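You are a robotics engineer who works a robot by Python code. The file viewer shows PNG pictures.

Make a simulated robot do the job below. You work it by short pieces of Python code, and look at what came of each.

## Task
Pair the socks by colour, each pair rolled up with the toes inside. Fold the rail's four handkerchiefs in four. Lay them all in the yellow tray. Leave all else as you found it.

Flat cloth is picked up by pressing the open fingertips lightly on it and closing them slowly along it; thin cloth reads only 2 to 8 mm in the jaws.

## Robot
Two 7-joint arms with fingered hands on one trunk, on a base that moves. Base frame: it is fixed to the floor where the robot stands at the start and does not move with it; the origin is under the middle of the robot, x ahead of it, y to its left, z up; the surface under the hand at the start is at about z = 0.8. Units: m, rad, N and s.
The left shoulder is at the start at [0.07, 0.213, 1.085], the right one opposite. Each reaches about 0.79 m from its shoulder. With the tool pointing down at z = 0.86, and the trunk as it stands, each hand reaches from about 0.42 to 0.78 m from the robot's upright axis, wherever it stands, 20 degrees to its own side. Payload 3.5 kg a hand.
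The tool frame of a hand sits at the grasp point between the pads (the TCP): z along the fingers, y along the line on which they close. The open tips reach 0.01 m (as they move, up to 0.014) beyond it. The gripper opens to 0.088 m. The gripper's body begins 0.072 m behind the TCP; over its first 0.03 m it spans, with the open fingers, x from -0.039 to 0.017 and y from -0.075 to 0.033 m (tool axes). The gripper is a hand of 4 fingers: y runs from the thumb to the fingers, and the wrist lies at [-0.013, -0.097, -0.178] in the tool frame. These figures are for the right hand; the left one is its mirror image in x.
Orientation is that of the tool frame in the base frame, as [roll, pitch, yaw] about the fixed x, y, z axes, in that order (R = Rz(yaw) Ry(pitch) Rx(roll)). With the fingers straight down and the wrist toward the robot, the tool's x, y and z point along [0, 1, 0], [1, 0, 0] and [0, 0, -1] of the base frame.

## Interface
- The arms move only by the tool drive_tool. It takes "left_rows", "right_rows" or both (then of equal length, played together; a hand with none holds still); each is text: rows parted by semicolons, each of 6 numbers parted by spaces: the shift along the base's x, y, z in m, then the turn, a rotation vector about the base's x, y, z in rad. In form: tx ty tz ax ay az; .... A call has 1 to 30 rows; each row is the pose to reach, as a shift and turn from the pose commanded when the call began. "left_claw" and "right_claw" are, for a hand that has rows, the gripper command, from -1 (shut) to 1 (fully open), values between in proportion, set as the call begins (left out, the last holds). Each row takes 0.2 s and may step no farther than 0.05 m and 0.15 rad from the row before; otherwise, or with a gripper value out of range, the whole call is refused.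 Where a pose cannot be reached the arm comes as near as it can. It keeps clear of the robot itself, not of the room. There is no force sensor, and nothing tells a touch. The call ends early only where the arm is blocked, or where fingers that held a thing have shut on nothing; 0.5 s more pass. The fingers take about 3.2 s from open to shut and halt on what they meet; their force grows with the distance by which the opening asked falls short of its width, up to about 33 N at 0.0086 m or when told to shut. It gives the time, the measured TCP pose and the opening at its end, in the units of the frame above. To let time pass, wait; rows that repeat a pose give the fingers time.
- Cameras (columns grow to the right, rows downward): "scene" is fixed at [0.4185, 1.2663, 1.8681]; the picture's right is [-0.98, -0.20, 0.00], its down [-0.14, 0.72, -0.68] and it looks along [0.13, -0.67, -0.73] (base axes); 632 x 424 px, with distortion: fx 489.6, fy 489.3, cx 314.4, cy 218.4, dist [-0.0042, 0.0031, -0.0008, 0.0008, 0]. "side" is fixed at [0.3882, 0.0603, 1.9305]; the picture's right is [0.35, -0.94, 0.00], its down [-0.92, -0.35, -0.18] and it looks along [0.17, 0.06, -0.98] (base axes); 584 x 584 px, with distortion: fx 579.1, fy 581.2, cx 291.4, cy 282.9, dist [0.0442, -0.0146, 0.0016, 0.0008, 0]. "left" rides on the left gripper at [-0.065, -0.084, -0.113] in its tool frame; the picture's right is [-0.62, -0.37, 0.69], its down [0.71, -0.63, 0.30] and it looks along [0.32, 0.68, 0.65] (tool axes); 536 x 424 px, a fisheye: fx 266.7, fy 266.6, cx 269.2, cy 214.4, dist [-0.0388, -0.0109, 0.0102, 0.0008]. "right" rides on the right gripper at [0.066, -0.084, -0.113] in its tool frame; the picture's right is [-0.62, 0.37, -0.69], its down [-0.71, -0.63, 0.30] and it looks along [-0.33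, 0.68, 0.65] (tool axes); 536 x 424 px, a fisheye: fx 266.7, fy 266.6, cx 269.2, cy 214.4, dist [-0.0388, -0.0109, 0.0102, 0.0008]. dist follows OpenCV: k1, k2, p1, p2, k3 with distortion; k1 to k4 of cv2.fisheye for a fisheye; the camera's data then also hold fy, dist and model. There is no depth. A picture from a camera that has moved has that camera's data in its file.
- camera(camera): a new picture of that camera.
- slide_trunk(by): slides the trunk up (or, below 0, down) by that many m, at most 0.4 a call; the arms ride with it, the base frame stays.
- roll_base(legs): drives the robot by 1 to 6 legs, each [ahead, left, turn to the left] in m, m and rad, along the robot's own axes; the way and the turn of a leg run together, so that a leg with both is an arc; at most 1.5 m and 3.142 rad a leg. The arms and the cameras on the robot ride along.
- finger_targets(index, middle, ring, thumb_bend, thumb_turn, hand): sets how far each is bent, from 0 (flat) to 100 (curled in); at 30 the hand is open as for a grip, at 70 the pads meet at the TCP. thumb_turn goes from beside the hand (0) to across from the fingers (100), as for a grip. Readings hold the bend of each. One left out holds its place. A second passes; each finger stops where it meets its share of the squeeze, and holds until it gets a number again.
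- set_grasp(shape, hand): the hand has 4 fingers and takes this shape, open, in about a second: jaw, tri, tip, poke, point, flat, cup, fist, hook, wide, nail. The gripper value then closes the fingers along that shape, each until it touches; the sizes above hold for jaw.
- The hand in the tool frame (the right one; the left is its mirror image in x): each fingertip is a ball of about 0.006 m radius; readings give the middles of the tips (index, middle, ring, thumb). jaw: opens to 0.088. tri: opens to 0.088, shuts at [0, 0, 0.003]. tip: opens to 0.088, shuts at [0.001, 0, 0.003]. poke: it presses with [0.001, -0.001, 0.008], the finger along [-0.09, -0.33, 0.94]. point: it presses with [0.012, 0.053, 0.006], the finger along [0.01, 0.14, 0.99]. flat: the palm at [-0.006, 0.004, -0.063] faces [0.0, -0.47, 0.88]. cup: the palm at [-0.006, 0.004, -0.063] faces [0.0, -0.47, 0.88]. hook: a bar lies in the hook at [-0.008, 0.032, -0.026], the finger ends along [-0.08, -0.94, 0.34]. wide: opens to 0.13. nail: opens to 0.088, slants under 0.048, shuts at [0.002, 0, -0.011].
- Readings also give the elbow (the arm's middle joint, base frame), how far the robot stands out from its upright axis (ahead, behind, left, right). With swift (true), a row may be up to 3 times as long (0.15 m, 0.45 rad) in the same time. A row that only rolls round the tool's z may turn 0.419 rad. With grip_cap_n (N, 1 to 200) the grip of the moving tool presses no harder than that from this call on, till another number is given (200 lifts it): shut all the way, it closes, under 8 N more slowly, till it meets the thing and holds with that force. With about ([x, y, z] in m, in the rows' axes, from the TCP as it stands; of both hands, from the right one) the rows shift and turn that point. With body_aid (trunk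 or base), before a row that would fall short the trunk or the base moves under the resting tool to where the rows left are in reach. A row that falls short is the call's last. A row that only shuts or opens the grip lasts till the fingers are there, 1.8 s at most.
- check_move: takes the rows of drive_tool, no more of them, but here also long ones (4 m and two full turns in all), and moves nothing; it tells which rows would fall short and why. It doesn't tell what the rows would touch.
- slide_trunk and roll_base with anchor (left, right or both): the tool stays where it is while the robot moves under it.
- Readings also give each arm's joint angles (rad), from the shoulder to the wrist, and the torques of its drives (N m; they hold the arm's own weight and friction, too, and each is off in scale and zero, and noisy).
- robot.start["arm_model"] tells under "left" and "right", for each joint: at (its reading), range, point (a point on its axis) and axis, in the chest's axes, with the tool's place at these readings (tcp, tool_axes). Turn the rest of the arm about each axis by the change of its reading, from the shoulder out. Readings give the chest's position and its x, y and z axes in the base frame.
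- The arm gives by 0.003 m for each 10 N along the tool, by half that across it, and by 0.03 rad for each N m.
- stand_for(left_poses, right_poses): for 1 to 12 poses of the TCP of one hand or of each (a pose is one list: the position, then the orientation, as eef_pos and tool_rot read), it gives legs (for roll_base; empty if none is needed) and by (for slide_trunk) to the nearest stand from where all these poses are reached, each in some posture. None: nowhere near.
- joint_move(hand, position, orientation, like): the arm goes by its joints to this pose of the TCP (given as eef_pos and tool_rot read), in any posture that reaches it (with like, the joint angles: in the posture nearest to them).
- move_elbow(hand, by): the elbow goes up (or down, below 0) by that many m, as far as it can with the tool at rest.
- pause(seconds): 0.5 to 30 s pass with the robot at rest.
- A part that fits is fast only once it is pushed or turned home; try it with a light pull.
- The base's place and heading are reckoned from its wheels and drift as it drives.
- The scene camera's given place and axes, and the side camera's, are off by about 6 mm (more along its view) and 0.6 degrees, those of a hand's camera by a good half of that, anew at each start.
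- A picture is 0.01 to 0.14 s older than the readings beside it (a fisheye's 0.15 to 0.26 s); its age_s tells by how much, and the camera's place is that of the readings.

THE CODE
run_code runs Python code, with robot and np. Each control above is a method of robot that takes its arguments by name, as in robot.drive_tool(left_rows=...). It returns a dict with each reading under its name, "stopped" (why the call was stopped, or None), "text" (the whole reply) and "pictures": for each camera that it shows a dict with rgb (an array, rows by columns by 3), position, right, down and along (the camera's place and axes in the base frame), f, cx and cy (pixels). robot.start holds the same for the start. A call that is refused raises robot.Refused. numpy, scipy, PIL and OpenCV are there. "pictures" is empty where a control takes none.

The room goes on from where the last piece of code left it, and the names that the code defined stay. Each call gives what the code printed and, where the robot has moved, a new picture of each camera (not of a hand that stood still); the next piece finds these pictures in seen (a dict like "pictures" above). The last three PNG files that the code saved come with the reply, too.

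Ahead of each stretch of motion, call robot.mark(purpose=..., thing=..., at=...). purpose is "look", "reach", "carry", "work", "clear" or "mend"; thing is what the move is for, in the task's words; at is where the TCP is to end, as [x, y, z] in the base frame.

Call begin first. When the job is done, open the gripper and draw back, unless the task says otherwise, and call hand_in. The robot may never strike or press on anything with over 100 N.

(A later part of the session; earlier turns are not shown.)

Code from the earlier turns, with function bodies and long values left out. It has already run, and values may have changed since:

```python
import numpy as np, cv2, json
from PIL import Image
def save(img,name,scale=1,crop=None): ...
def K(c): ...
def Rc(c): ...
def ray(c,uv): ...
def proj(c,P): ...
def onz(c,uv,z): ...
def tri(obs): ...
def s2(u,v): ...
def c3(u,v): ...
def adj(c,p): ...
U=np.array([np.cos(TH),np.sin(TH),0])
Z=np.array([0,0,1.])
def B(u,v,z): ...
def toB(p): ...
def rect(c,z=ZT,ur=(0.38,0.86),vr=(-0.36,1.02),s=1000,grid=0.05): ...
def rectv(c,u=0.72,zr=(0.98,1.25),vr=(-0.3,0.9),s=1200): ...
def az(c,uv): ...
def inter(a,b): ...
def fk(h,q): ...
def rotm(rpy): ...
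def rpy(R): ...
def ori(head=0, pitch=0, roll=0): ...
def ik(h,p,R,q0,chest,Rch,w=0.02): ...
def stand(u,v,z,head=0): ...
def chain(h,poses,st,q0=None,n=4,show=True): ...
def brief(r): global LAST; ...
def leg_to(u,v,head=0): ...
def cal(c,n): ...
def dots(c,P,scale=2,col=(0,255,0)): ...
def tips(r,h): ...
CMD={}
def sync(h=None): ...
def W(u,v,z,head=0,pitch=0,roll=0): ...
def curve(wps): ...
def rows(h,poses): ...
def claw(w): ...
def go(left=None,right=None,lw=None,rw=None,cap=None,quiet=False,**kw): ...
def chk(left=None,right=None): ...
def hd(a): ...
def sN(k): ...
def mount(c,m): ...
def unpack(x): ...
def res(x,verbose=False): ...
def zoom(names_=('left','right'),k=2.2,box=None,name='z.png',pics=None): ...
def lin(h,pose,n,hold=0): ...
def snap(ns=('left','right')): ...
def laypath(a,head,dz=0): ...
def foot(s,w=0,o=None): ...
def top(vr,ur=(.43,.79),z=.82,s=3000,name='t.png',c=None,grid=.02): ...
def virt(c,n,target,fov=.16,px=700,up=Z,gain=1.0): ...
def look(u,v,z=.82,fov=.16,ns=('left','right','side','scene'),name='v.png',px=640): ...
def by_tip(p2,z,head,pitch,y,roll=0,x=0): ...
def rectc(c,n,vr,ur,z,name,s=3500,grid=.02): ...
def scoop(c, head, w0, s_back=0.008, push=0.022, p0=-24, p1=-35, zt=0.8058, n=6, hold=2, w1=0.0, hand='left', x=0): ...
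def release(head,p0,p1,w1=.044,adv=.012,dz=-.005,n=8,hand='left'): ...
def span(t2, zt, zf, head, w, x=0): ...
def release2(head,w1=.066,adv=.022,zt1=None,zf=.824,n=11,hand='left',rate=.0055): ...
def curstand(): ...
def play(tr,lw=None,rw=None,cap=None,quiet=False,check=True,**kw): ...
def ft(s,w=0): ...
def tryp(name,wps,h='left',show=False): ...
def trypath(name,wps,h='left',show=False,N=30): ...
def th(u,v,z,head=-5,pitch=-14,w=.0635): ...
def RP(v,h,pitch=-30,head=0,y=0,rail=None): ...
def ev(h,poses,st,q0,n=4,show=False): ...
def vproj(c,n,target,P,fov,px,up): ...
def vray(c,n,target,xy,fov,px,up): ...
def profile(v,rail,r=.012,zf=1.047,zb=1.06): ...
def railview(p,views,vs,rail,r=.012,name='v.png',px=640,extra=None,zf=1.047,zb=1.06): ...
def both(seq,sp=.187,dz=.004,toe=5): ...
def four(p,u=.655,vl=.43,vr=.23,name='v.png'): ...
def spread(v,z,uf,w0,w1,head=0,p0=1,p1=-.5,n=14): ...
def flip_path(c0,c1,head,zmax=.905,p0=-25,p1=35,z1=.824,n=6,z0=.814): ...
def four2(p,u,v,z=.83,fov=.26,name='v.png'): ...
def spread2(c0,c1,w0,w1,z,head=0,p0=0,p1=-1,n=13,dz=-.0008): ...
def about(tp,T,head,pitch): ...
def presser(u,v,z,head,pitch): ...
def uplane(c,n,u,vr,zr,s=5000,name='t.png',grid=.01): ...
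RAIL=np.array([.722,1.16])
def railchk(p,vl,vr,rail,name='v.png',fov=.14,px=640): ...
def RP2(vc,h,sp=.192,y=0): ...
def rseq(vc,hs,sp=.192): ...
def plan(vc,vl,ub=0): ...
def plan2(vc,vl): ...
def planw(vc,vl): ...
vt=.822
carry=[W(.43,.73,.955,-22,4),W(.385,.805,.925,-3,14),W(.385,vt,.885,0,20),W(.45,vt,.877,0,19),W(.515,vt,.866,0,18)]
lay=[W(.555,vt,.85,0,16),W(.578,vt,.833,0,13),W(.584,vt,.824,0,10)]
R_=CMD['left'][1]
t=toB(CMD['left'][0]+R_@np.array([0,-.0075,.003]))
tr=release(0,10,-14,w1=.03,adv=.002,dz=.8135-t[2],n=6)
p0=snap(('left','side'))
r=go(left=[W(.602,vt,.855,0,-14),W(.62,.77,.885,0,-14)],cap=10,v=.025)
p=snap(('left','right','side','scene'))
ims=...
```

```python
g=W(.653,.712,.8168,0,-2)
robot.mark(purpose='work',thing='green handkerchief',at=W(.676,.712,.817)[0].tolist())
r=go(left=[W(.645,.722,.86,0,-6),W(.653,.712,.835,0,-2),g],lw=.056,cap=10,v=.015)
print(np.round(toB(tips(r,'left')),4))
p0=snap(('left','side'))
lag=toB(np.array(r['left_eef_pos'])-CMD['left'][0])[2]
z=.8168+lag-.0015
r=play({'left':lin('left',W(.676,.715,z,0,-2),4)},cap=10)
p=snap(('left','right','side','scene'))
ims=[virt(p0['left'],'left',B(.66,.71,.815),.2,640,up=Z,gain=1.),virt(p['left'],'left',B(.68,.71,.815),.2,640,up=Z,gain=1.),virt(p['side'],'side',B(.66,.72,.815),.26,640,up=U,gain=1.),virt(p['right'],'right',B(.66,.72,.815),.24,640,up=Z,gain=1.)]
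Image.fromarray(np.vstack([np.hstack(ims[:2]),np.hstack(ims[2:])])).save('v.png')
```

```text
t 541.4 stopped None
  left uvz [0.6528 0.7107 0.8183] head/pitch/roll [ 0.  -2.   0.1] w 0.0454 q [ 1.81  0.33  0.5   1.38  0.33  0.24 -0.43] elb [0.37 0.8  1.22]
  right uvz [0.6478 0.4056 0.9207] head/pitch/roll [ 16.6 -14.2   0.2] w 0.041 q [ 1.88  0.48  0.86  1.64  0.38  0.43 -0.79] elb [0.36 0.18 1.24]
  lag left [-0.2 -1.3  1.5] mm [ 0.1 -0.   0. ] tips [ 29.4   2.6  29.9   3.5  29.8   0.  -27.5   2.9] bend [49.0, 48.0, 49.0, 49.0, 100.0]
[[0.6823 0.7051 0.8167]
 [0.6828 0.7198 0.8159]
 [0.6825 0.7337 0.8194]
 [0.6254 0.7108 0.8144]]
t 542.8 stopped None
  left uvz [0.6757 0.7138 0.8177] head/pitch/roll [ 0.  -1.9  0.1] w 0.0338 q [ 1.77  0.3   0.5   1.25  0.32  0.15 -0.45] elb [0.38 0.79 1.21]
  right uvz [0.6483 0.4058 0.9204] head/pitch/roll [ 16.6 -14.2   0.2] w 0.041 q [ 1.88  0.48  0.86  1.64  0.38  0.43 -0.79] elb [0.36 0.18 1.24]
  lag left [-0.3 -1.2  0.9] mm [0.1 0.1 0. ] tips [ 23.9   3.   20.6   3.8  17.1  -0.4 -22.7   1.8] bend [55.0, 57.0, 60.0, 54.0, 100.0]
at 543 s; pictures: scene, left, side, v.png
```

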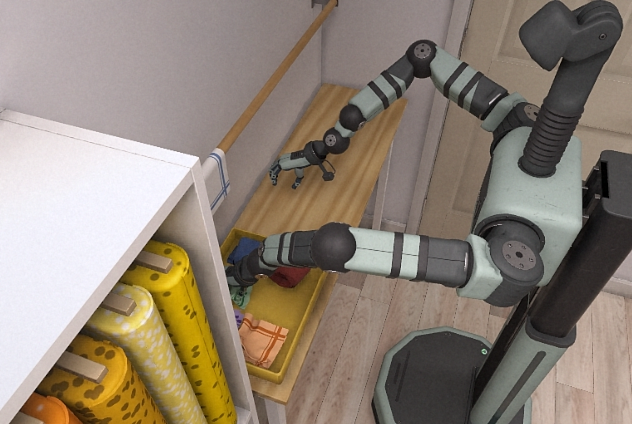

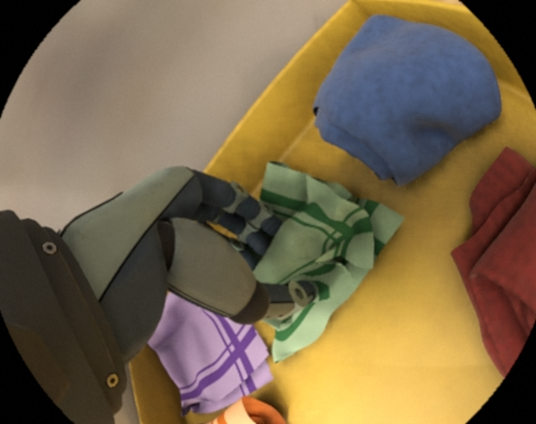

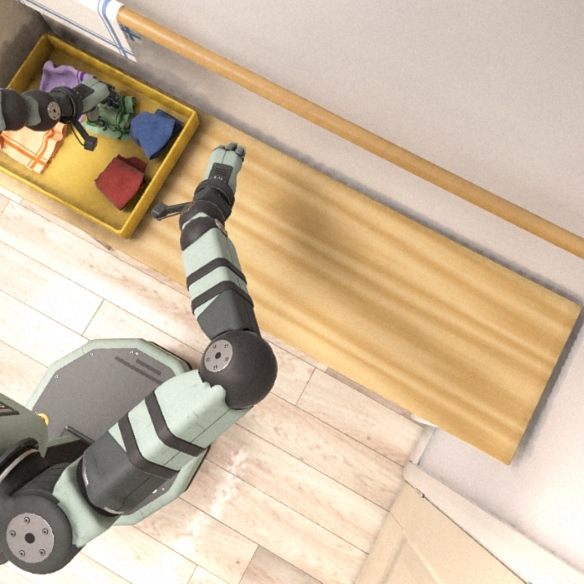

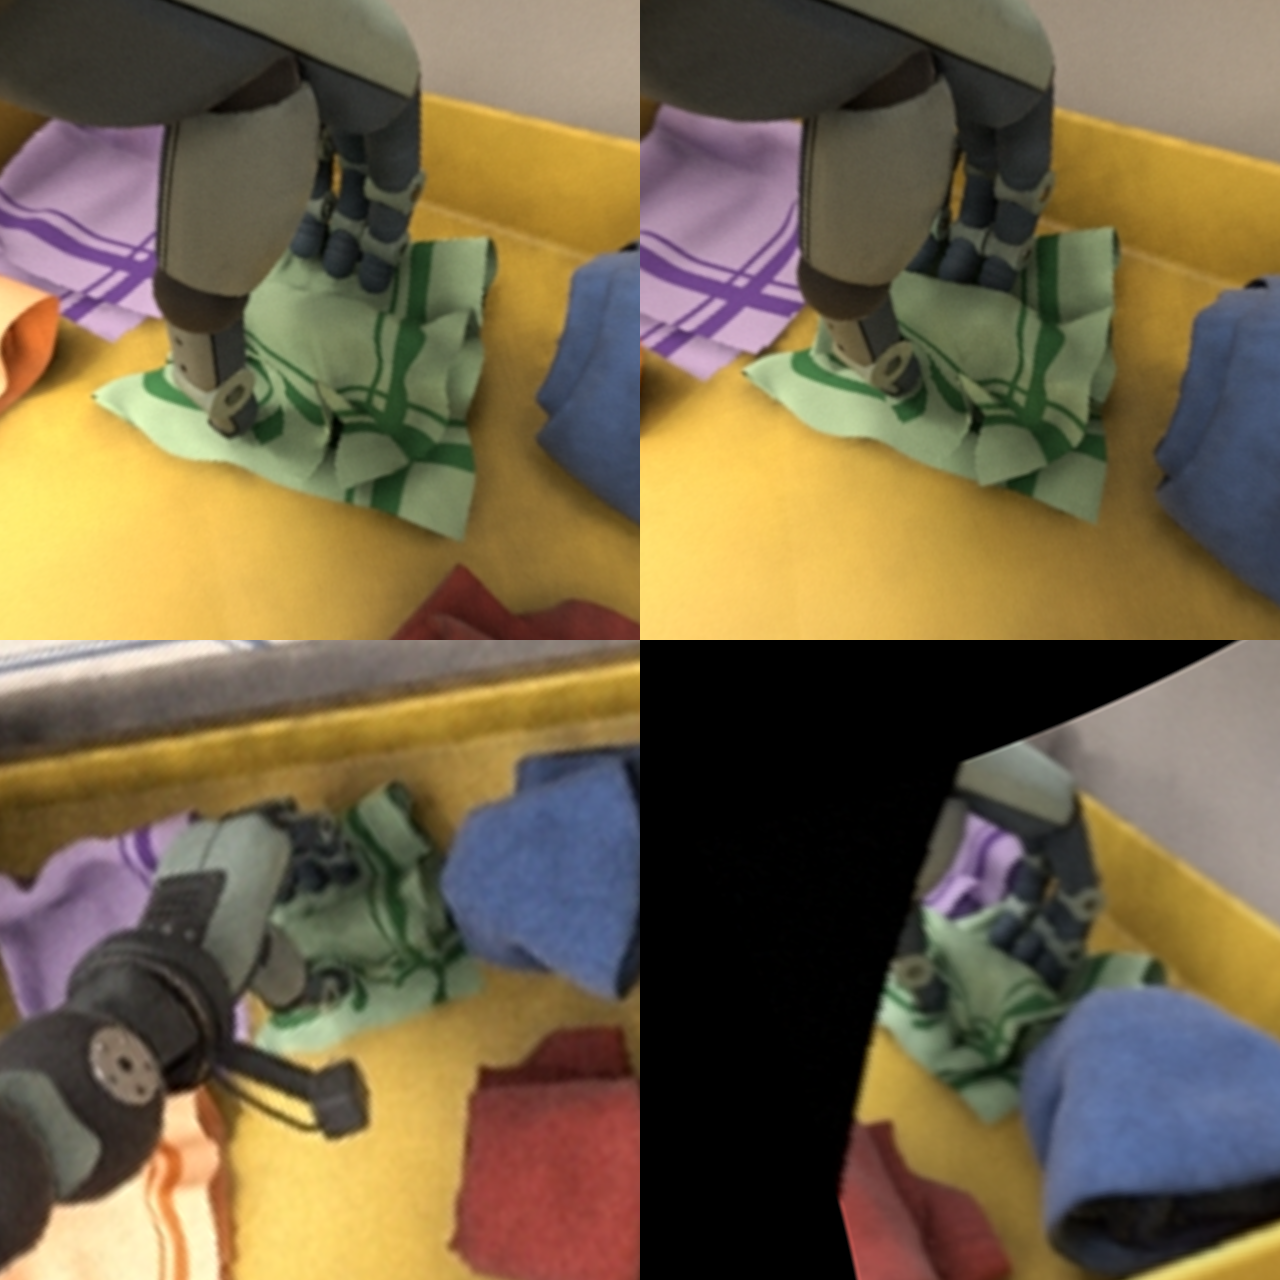

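```python
robot.mark(purpose='mend',thing='green handkerchief',at=W(.678,.715,.817)[0].tolist())
r=play({'left':lin('left',W(.679,.715,.8172,0,-2),2,4)},lw=.062,cap=200)
print(np.round(toB(tips(r,'left')),4))
p=snap(('left','right','side','scene'))
ims=[virt(p['left'],'left',B(.68,.71,.815),.2,700,up=Z,gain=1.),virt(p['side'],'side',B(.66,.72,.815),.26,700,up=U,gain=1.)]
Image.fromarray(np.hstack(ims)).save('v.png')
```

```text
t 544.6 stopped None
  left uvz [0.6786 0.7142 0.8181] head/pitch/roll [ 0.  -1.8  0.1] w 0.0438 q [ 1.76  0.3   0.5   1.22  0.32  0.14 -0.45] elb [0.38 0.79 1.2 ]
  right uvz [0.6481 0.4058 0.9205] head/pitch/roll [ 16.6 -14.2   0.2] w 0.041 q [ 1.88  0.48  0.86  1.64  0.38  0.43 -0.79] elb [0.36 0.18 1.24]
  lag left [-0.4 -0.8  0.9] mm [0.1 0.2 0. ] tips [ 27.7   2.9  29.1   3.7  27.4   0.  -25.5   3.6] bend [50.0, 49.0, 51.0, 50.0, 100.0]
[[0.7064 0.7095 0.8161]
 [0.7078 0.7233 0.8153]
 [0.706  0.7374 0.819 ]
 [0.6533 0.7142 0.8137]]
at 545 s; pictures: scene, left, side, v.png
```

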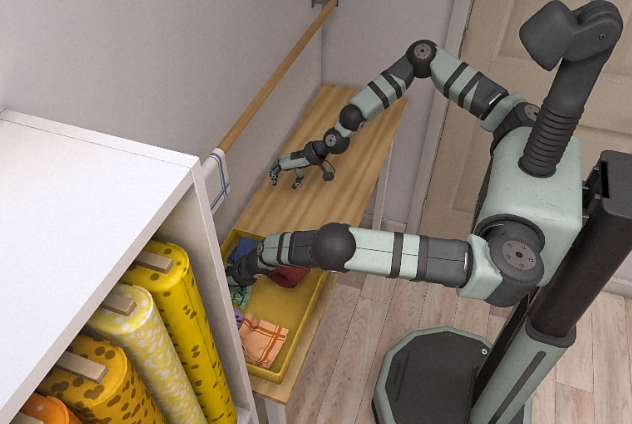

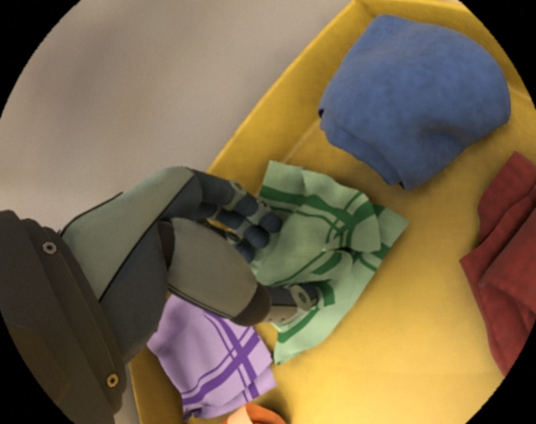

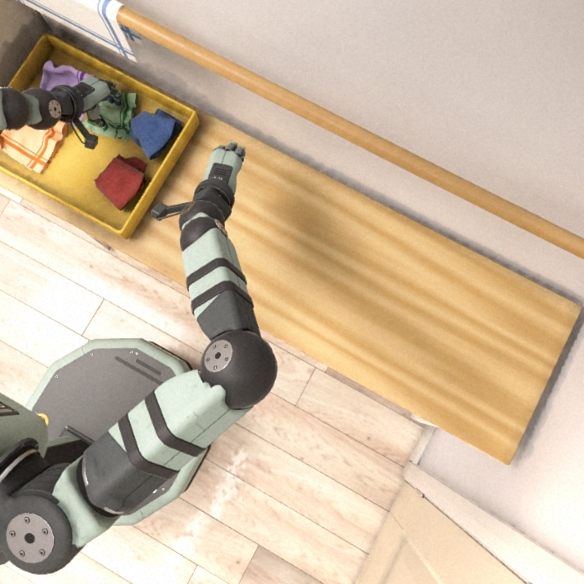

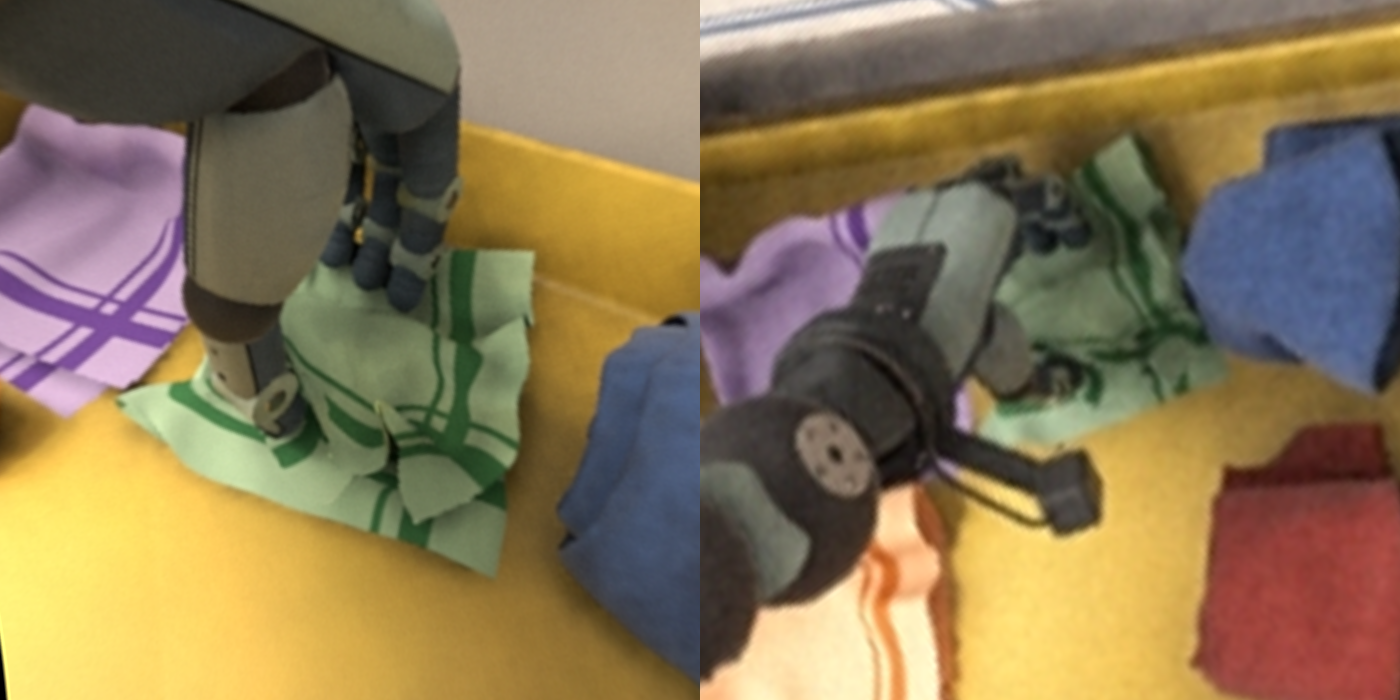

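```python
tr=[W(.677,.715,z,0,-2) for z in (.818,.8185,.819,.820,.822,.828)]
r=play({'left':tr},lw=.062,quiet=True)
robot.mark(purpose='clear',thing='green handkerchief',at=W(.60,.80,.93)[0].tolist())
r=go(left=[W(.67,.718,.86,0,-6),W(.60,.80,.93,-3,-15)],lw=.042,cap=10,v=.03)
p=snap(('left','right','side','scene'))
top((.52,.93),(.44,.78),z=.812,s=2800,name='t.png',c=p['side']);
ims=[virt(p['scene'],'scene',B(.60,.76,.81),.30,640,up=Z,gain=1.5),virt(p['side'],'side',B(.68,.72,.815),.2,640,up=U,gain=1.),virt(p['left'],'left',B(.68,.71,.815),.2,640,up=Z,gain=1.),virt(p['right'],'right',B(.68,.72,.815),.2,640,up=Z,gain=1.)]
Image.fromarray(np.vstack([np.hstack(ims[:2]),np.hstack(ims[2:])])).save('v.png')
```

```text
t 549.5 stopped None
  left uvz [0.6    0.8005 0.9306] head/pitch/roll [ -2.7 -14.8  -0.1] w 0.0422 q [ 2.26  0.76  0.28  1.89  0.12  0.45 -0.76] elb [0.28 0.92 1.29]
  right uvz [0.6483 0.4065 0.9203] head/pitch/roll [ 16.6 -14.2   0.1] w 0.041 q [ 1.88  0.48  0.86  1.64  0.38  0.43 -0.79] elb [0.36 0.18 1.24]
  lag left [-0.   0.5  0.6] mm [-0.1  0.2  0.3] tips [ 26.7   3.   27.5   3.8  28.1   0.5 -28.1   3.1] bend [51.0, 51.0, 50.0, 51.0, 100.0]
at 550 s; pictures: scene, left, side, t.png, v.png
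```

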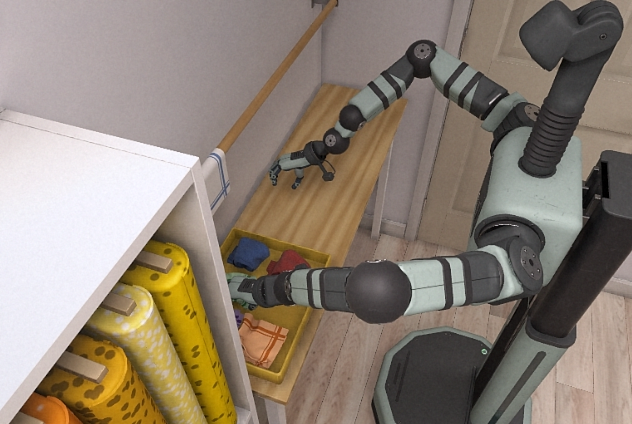

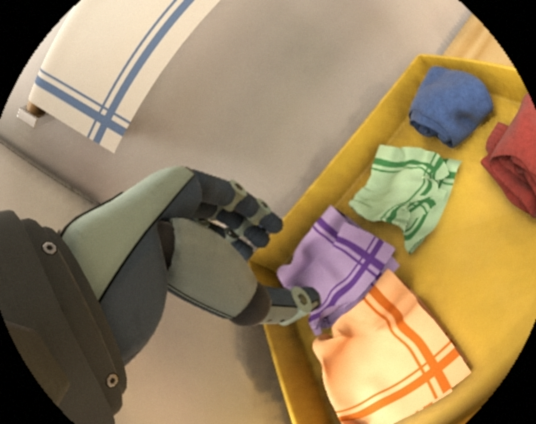

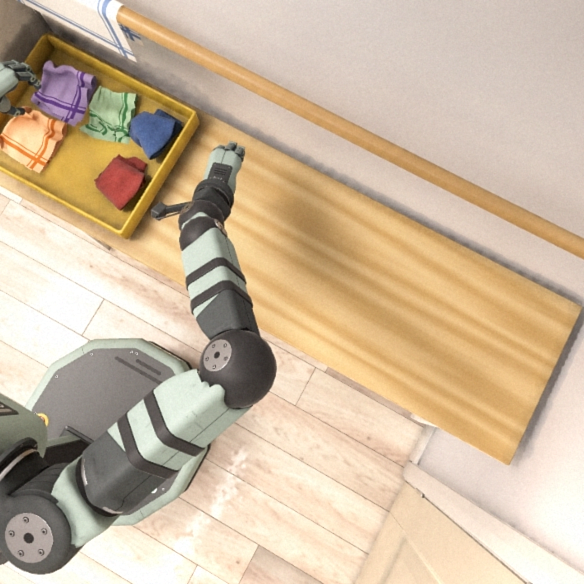

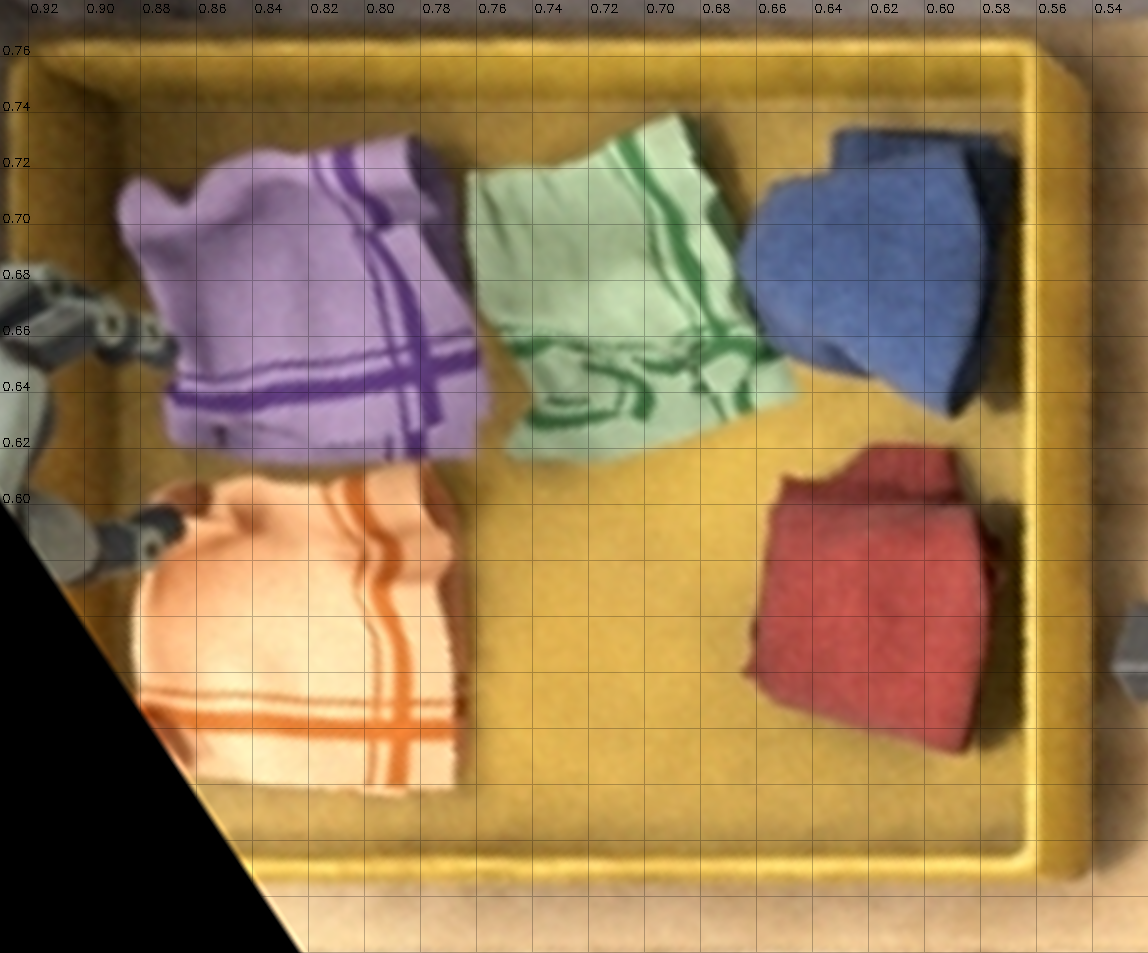

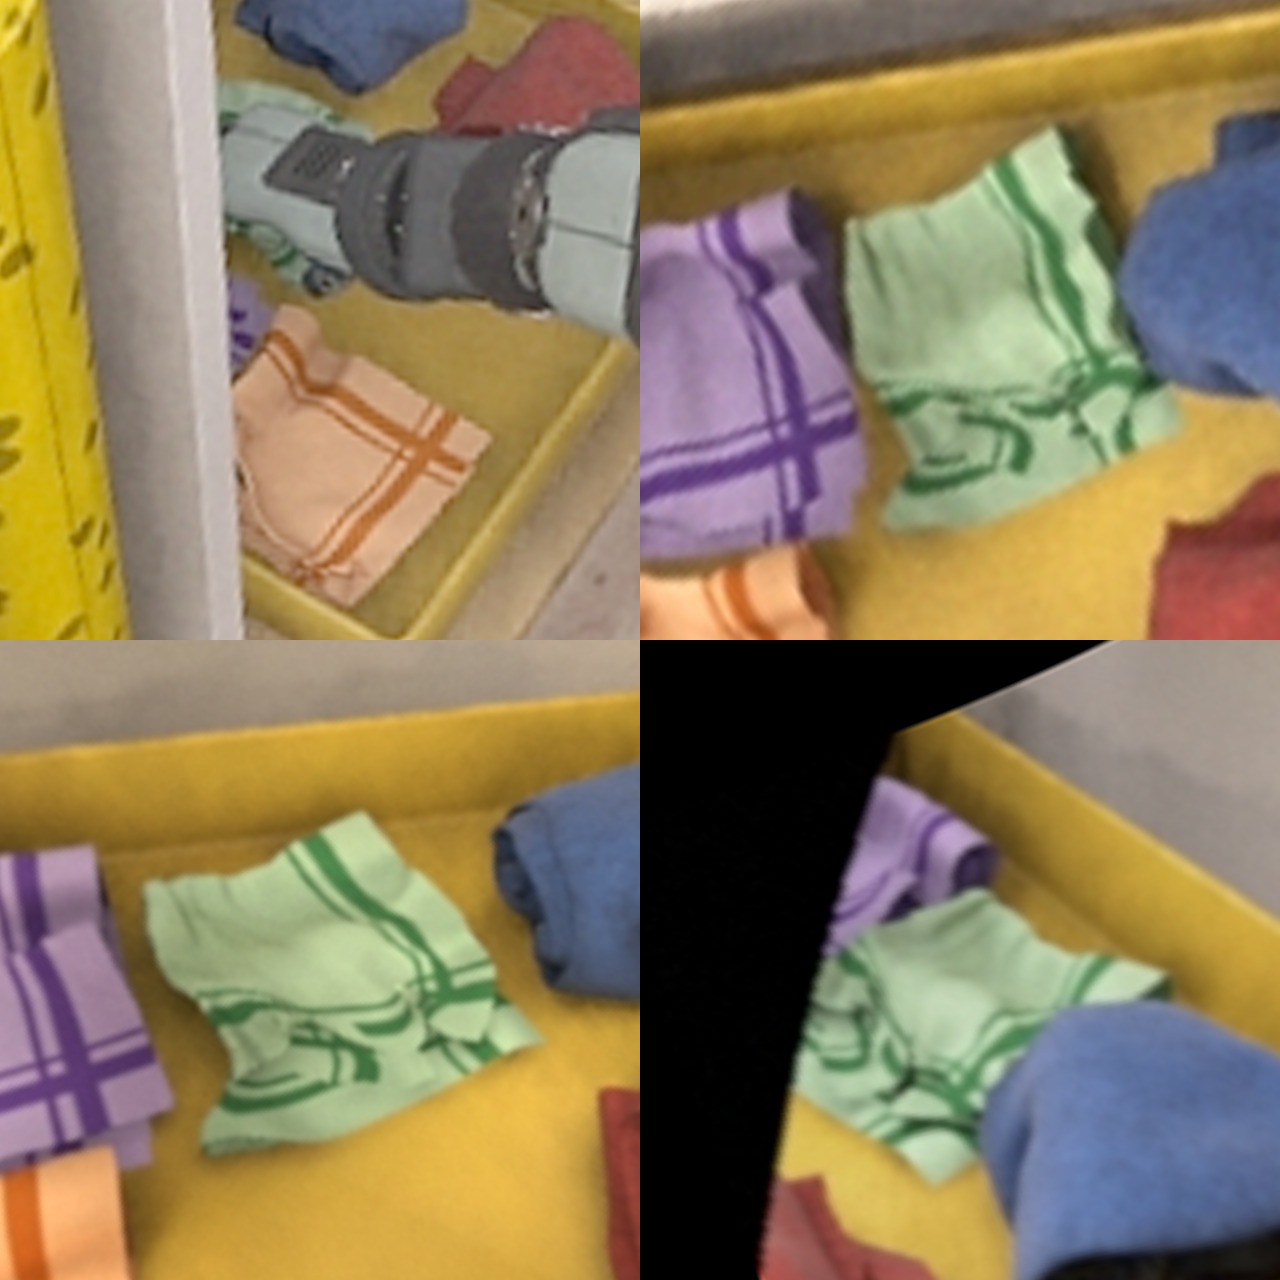

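```python
vw=.722
a_,b_=RP2(vw,.10),RP2(vw,.045)
Lw=[W(.595,.81,1.05,-4,-22),W(.62,.818,1.20,-5,-28),a_[0],b_[0]]
Rw=[W(.61,.47,1.05,12,-22),W(.625,.58,1.20,7,-28),a_[1],b_[1]]
trypath('L',Lw,'left',show=True);trypath('R',Rw,'right',show=True)
```

```text
L : every row is in reach
left [0.595 0.81  1.05 ] err 0.0000 [ 2.64  0.84  0.22  2.01  0.23  0.35 -0.78] elbow [0.21 0.94 1.34] wrist [0.44 0.83 1.18]
left [0.62  0.818 1.2  ] err 0.0000 [ 2.88  0.77  0.3   1.82  0.35  0.06 -0.72] elbow [0.18 0.92 1.38] wrist [0.45 0.85 1.31]
left [0.671 0.822 1.252] err 0.0000 [ 2.75  0.65  0.38  1.52  0.32 -0.1  -0.7 ] elbow [0.21 0.89 1.39] wrist [0.5  0.85 1.36]
left [0.698 0.82  1.205] err 0.0000 [ 2.6   0.65  0.39  1.48  0.24 -0.02 -0.71] elbow [0.24 0.89 1.37] wrist [0.53 0.85 1.31]
R : every row is in reach
right [0.61 0.47 1.05] err 0.0001 [ 2.13  0.37  1.06  1.86  0.81  0.56 -0.36] elbow [0.34 0.21 1.31] wrist [0.46 0.43 1.18]
right [0.625 0.58  1.2  ] err 0.0001 [ 2.32 -0.03  1.25  1.39  1.09  0.31 -0.24] elbow [0.32 0.33 1.37] wrist [0.46 0.55 1.31]
right [0.671 0.622 1.249] err 0.0001 [ 2.29 -0.31  1.19  0.8   1.03  0.12 -0.46] elbow [0.31 0.41 1.35] wrist [0.5  0.59 1.35]
right [0.698 0.624 1.201] err 0.0000 [ 2.17 -0.33  1.12  0.75  0.94  0.16 -0.47] elbow [0.32 0.42 1.32] wrist [0.53 0.6  1.31]
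at 550 s; pictures: scene, side
```

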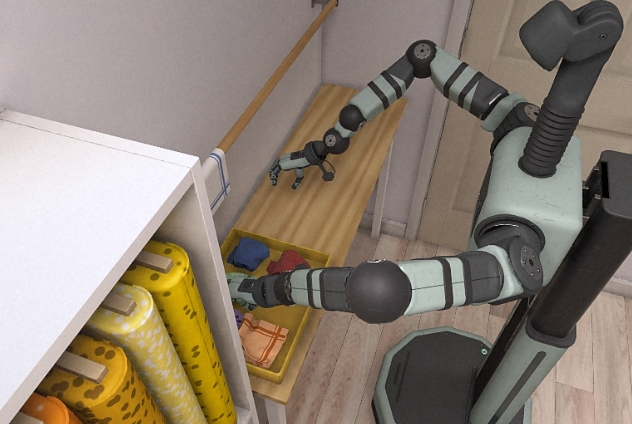

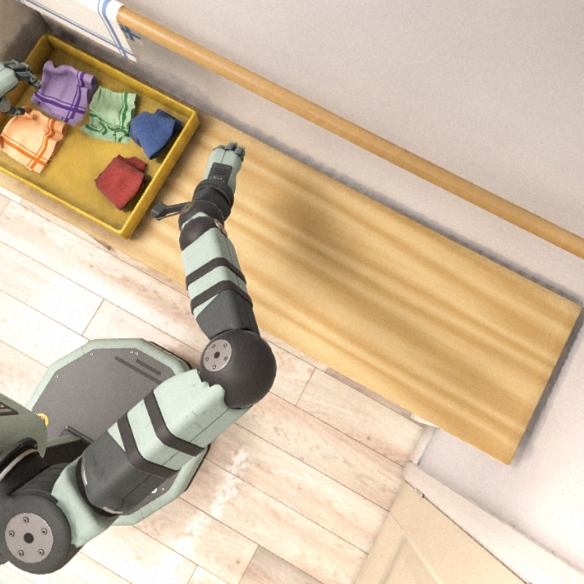

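```python
robot.mark(purpose='reach',thing='white handkerchief',at=b_[0][0].tolist())
r=go(left=Lw,right=Rw,lw=.042,rw=.042,cap=10)
p=snap(('left','right','side','scene'))
railchk(p,vw+.096,vw-.096,RAIL)
```

```text
t 554.9 stopped None
  left uvz [0.6992 0.8195 1.2044] head/pitch/roll [ -4.8 -29.9  -0.1] w 0.0422 q [ 2.61  0.64  0.37  1.49  0.23 -0.02 -0.7 ] elb [0.24 0.89 1.37]
  right uvz [0.6992 0.6223 1.2009] head/pitch/roll [  5.1 -29.8   0.2] w 0.041 q [ 2.13 -0.29  1.25  0.76  0.98  0.26 -0.56] elb [0.33 0.41 1.31]
  lag left [ 1.1 -0.6 -0.2] mm [-0.1  0.1  0.2] tips [ 26.7   3.   27.5   3.8  28.1   0.5 -28.1   3.1] bend [51.0, 51.0, 50.0, 51.0, 100.0]
  lag right [ 1.1 -1.6 -0.2] mm [0.2 0.2 0.1] tips [ 27.2   2.9  27.5   3.   29.   -0.8 -27.1   3.4] bend [51.0, 51.0, 51.0, 52.0, 100.0]
at 555 s; pictures: scene, right, left, side, v.png
```

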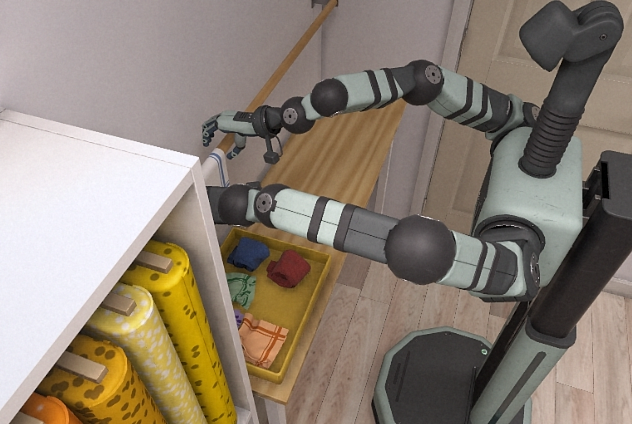

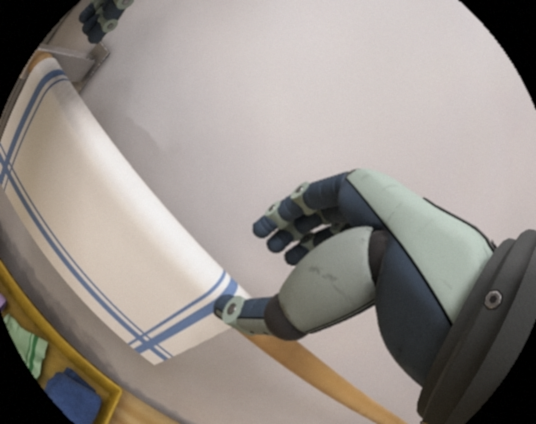

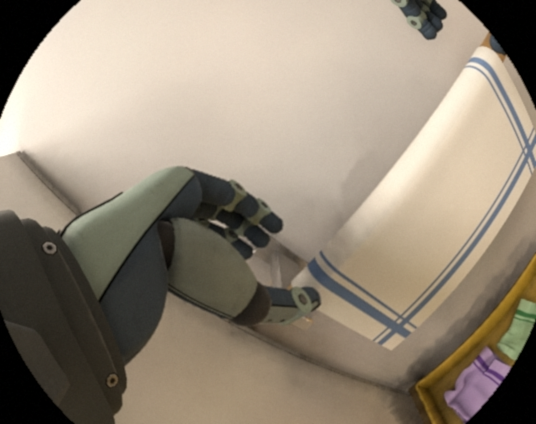

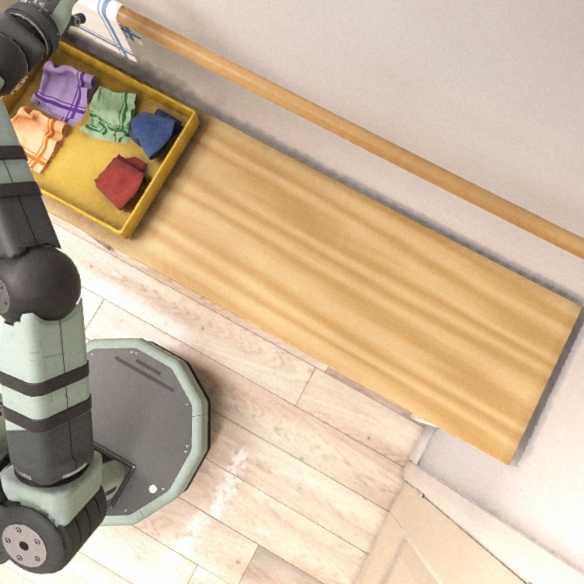

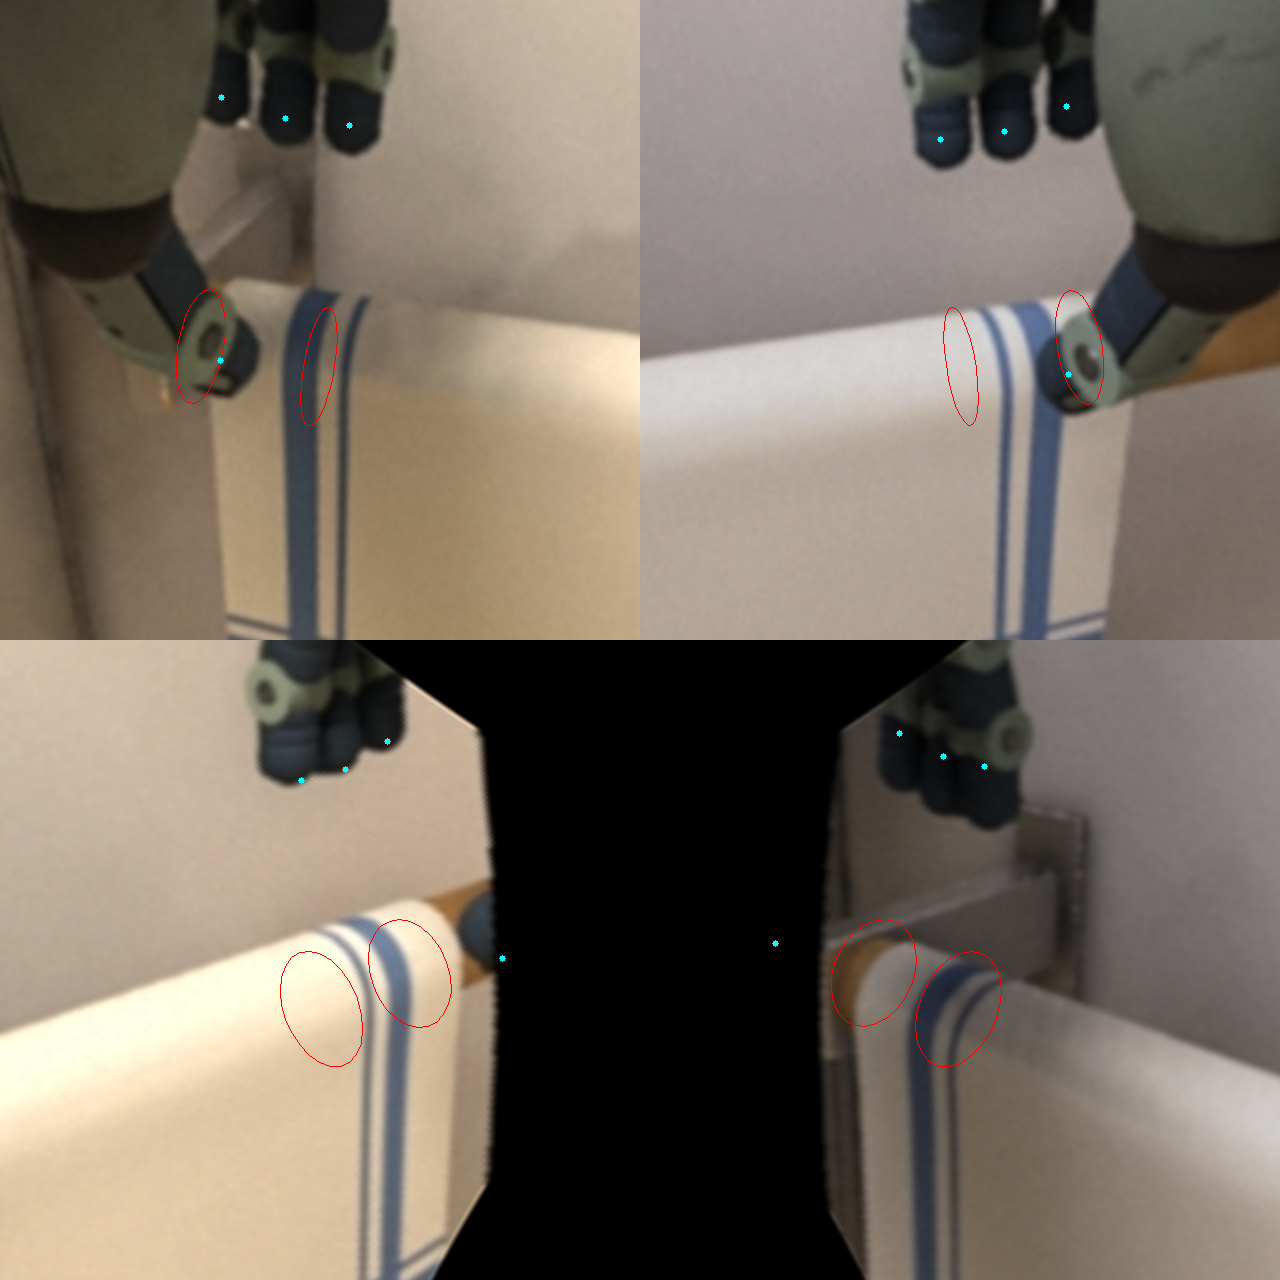

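```python
vw=.7165; RR=np.array([.722,1.161])
r=play(rseq(vw,[.033,.02,.009,.004],sp=.1945),cap=5,quiet=True)
robot.mark(purpose='work',thing='white handkerchief',at=RP2(vw,.016)[0][0].tolist())
r=play(rseq(vw,[.0035]*6+[.006,.008,.010,.012,.014,.015,.016],sp=.1945),lw=0,rw=0,cap=5)
robot.mark(purpose='carry',thing='white handkerchief',at=W(.60,.48,.824)[0].tolist())
r=play(rseq(vw,[.016,.017,.018,.020,.026,.034],sp=.1935),cap=10)
p=snap(('left','right','side','scene'))
railchk(p,vw+.096,vw-.096,RAIL)
vl=.38
seq=[(.670,vw-.005,1.245,-30,.193),(.615,vw-.04,1.235,-28,.193),(.54,.53,1.11,-16,.193),(.46,vl+.015,.985,2,.193),(.425,vl,.945,11,.194),(.415,vl,.912,15,.195),(.42,vl,.885,15,.195)]
b=both(seq); b2=both([(.465,vl,.852,15,.196),(.53,vl,.83,16,.196),(.60,vl,.820,16,.196)])
trypath('L',b['left']+b2['left'],'left',show=True);trypath('R',b['right']+b2['right'],'right')
```

```text
t 562.1 stopped None
  left uvz [0.7124 0.8149 1.1803] head/pitch/roll [ -4.8 -30.1  -0.1] w 0.0077 q [ 2.53  0.62  0.38  1.47  0.19  0.03 -0.69] elb [0.26 0.88 1.36]
  right uvz [0.7124 0.6182 1.1783] head/pitch/roll [  5.1 -30.    0.1] w 0.0038 q [ 2.09 -0.29  1.2   0.75  0.93  0.28 -0.56] elb [0.34 0.4  1.3 ]
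  lag left [-0.2  0.3  0.8] mm [-0.1 -0.1  0.2] tips [ 5.6  3.   9.5  4.   6.3  0.4 -6.1  1.5] bend [70.0, 68.0, 70.0, 66.0, 100.0]
  lag right [-0.1 -0.2  0.8] mm [0.1 0.  0.1] tips [ 4.6  2.   4.1  1.8  6.1 -0.6 -7.2  1.1] bend [71.0, 71.0, 70.0, 67.0, 100.0]
t 564.0 stopped None
  left uvz [0.7033 0.815  1.1952] head/pitch/roll [ -4.9 -29.9  -0.1] w 0.0022 q [ 2.58  0.64  0.4   1.49  0.24  0.01 -0.7 ] elb [0.24 0.89 1.37]
  right uvz [0.7037 0.6169 1.1935] head/pitch/roll [  5.1 -30.    0.1] w 0.0034 q [ 2.13 -0.27  1.23  0.79  0.96  0.27 -0.54] elb [0.33 0.4  1.31]
  lag left [-0.3  0.2  0.2] mm [-0.1  0.1  0.1] tips [ 5.4  2.7  4.9  1.3  3.1 -1.  -3.5  1.8] bend [70.0, 71.0, 71.0, 69.0, 100.0]
  lag right [ 0.1 -1.2  0.5] mm [0.1 0.  0.1] tips [ 4.7  2.6  3.3  1.9  2.9  0.  -5.5  1.3] bend [71.0, 71.0, 71.0, 68.0, 100.0]
L : every row is in reach
left [0.67  0.808 1.247] err 0.0000 [ 2.74  0.64  0.4   1.56  0.33 -0.06 -0.68] elbow [0.21 0.89 1.39] wrist [0.5  0.84 1.35]
left [0.615 0.773 1.237] err 0.0000 [ 2.9   0.65  0.4   1.83  0.44  0.03 -0.58] elbow [0.18 0.89 1.4 ] wrist [0.45 0.8  1.35]
left [0.54  0.626 1.112] err 0.0001 [ 2.75  0.31  0.62  2.16  0.62  0.22 -0.02] elbow [0.23 0.8  1.43] wrist [0.4  0.65 1.26]
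left [0.46  0.492 0.987] err 0.0001 [ 2.49 -0.14  0.85  2.06  0.72  0.07  0.42] elbow [0.28 0.66 1.39] wrist [0.37 0.51 1.17]
left [0.425 0.477 0.947] err 0.0000 [ 2.4  -0.19  0.87  2.02  0.7  -0.02  0.45] elbow [0.3  0.64 1.37] wrist [0.37 0.49 1.14]
left [0.415 0.478 0.914] err 0.0001 [ 2.31 -0.22  0.83  2.    0.67 -0.01  0.43] elbow [0.32 0.64 1.35] wrist [0.37 0.49 1.11]
left [0.42  0.478 0.887] err 0.0001 [ 2.23 -0.25  0.78  1.95  0.66  0.04  0.42] elbow [0.33 0.63 1.33] wrist [0.37 0.49 1.08]
left [0.465 0.478 0.854] err 0.0000 [ 2.09 -0.26  0.67  1.75  0.6   0.03  0.29] elbow [0.35 0.63 1.29] wrist [0.42 0.49 1.05]
left [0.53  0.478 0.832] err 0.0000 [ 1.95 -0.28  0.56  1.43  0.53 -0.12  0.13] elbow [0.36 0.63 1.25] wrist [0.49 0.49 1.03]
left [0.6   0.478 0.822] err 0.0001 [ 1.77 -0.33  0.44  1.    0.49 -0.35 -0.01] elbow [0.37 0.61 1.2 ] wrist [0.56 0.49 1.02]
R : every row is in reach
at 565 s; pictures: scene, right, left, side, v.png
```

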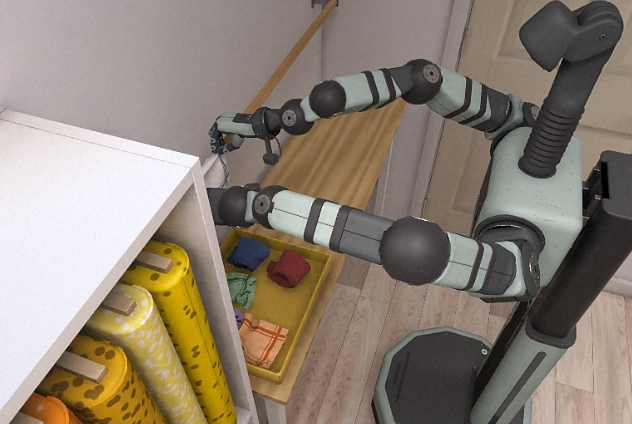

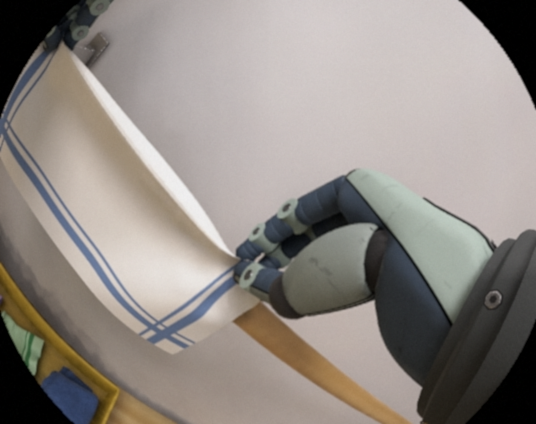

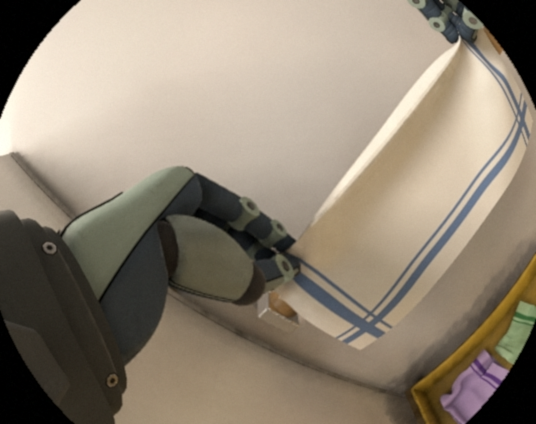

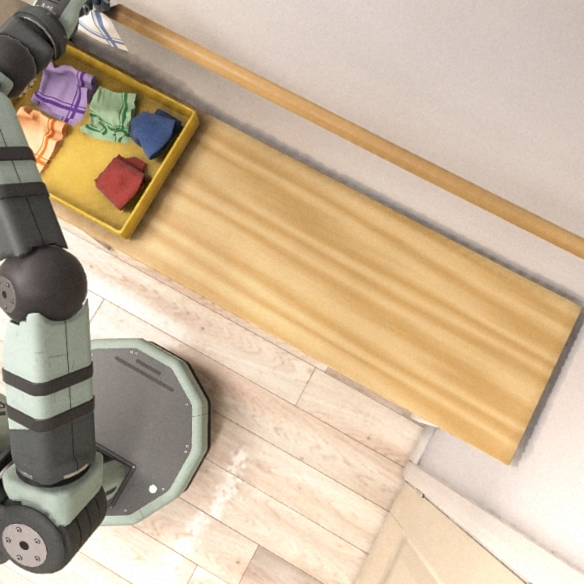

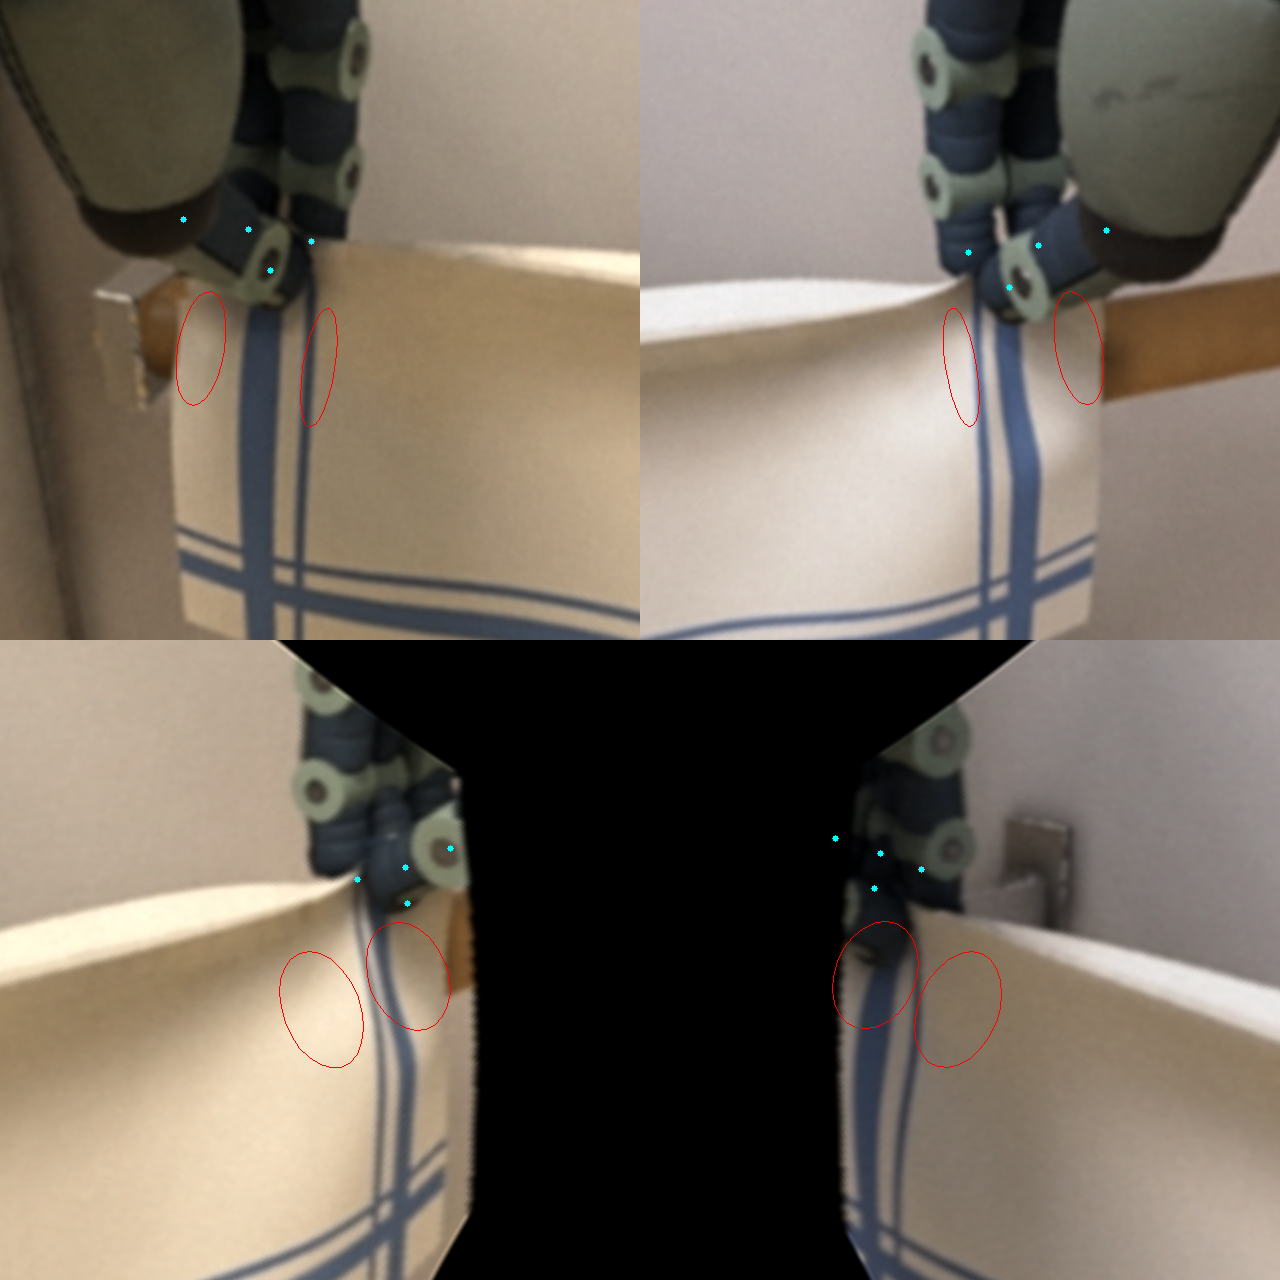

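```python
r=go(**b,cap=10,v=.028)
p=snap(('left','right','side','scene'))
four2(p,.42,vl,.84,.34)
```

```text
t 574.1 stopped None
  left uvz [0.4205 0.4778 0.8872] head/pitch/roll [-4.8 15.2  0.1] w 0.0026 q [ 2.16 -0.18  0.86  1.96  0.78  0.07  0.38] elb [0.34 0.65 1.32]
  right uvz [0.4201 0.2826 0.8836] head/pitch/roll [ 5.2 15.   0. ] w 0.0034 q [ 2.03  0.92  0.87  2.27  0.99  0.35 -0.43] elb [0.28 0.07 1.24]
  lag left [0.5 0.3 0.2] mm [0.1 0.2 0.2] tips [ 5.1  3.8  4.3  2.1  3.1 -1.  -5.1  1.5] bend [70.0, 71.0, 71.0, 68.0, 100.0]
  lag right [0.1 0.1 0.6] mm [ 0.  -0.   0.2] tips [ 4.7  2.6  3.3  1.9 -1.2 -0.1 -5.3  1.1] bend [71.0, 71.0, 72.0, 68.0, 100.0]
at 574 s; pictures: scene, right, left, side, v.png
```

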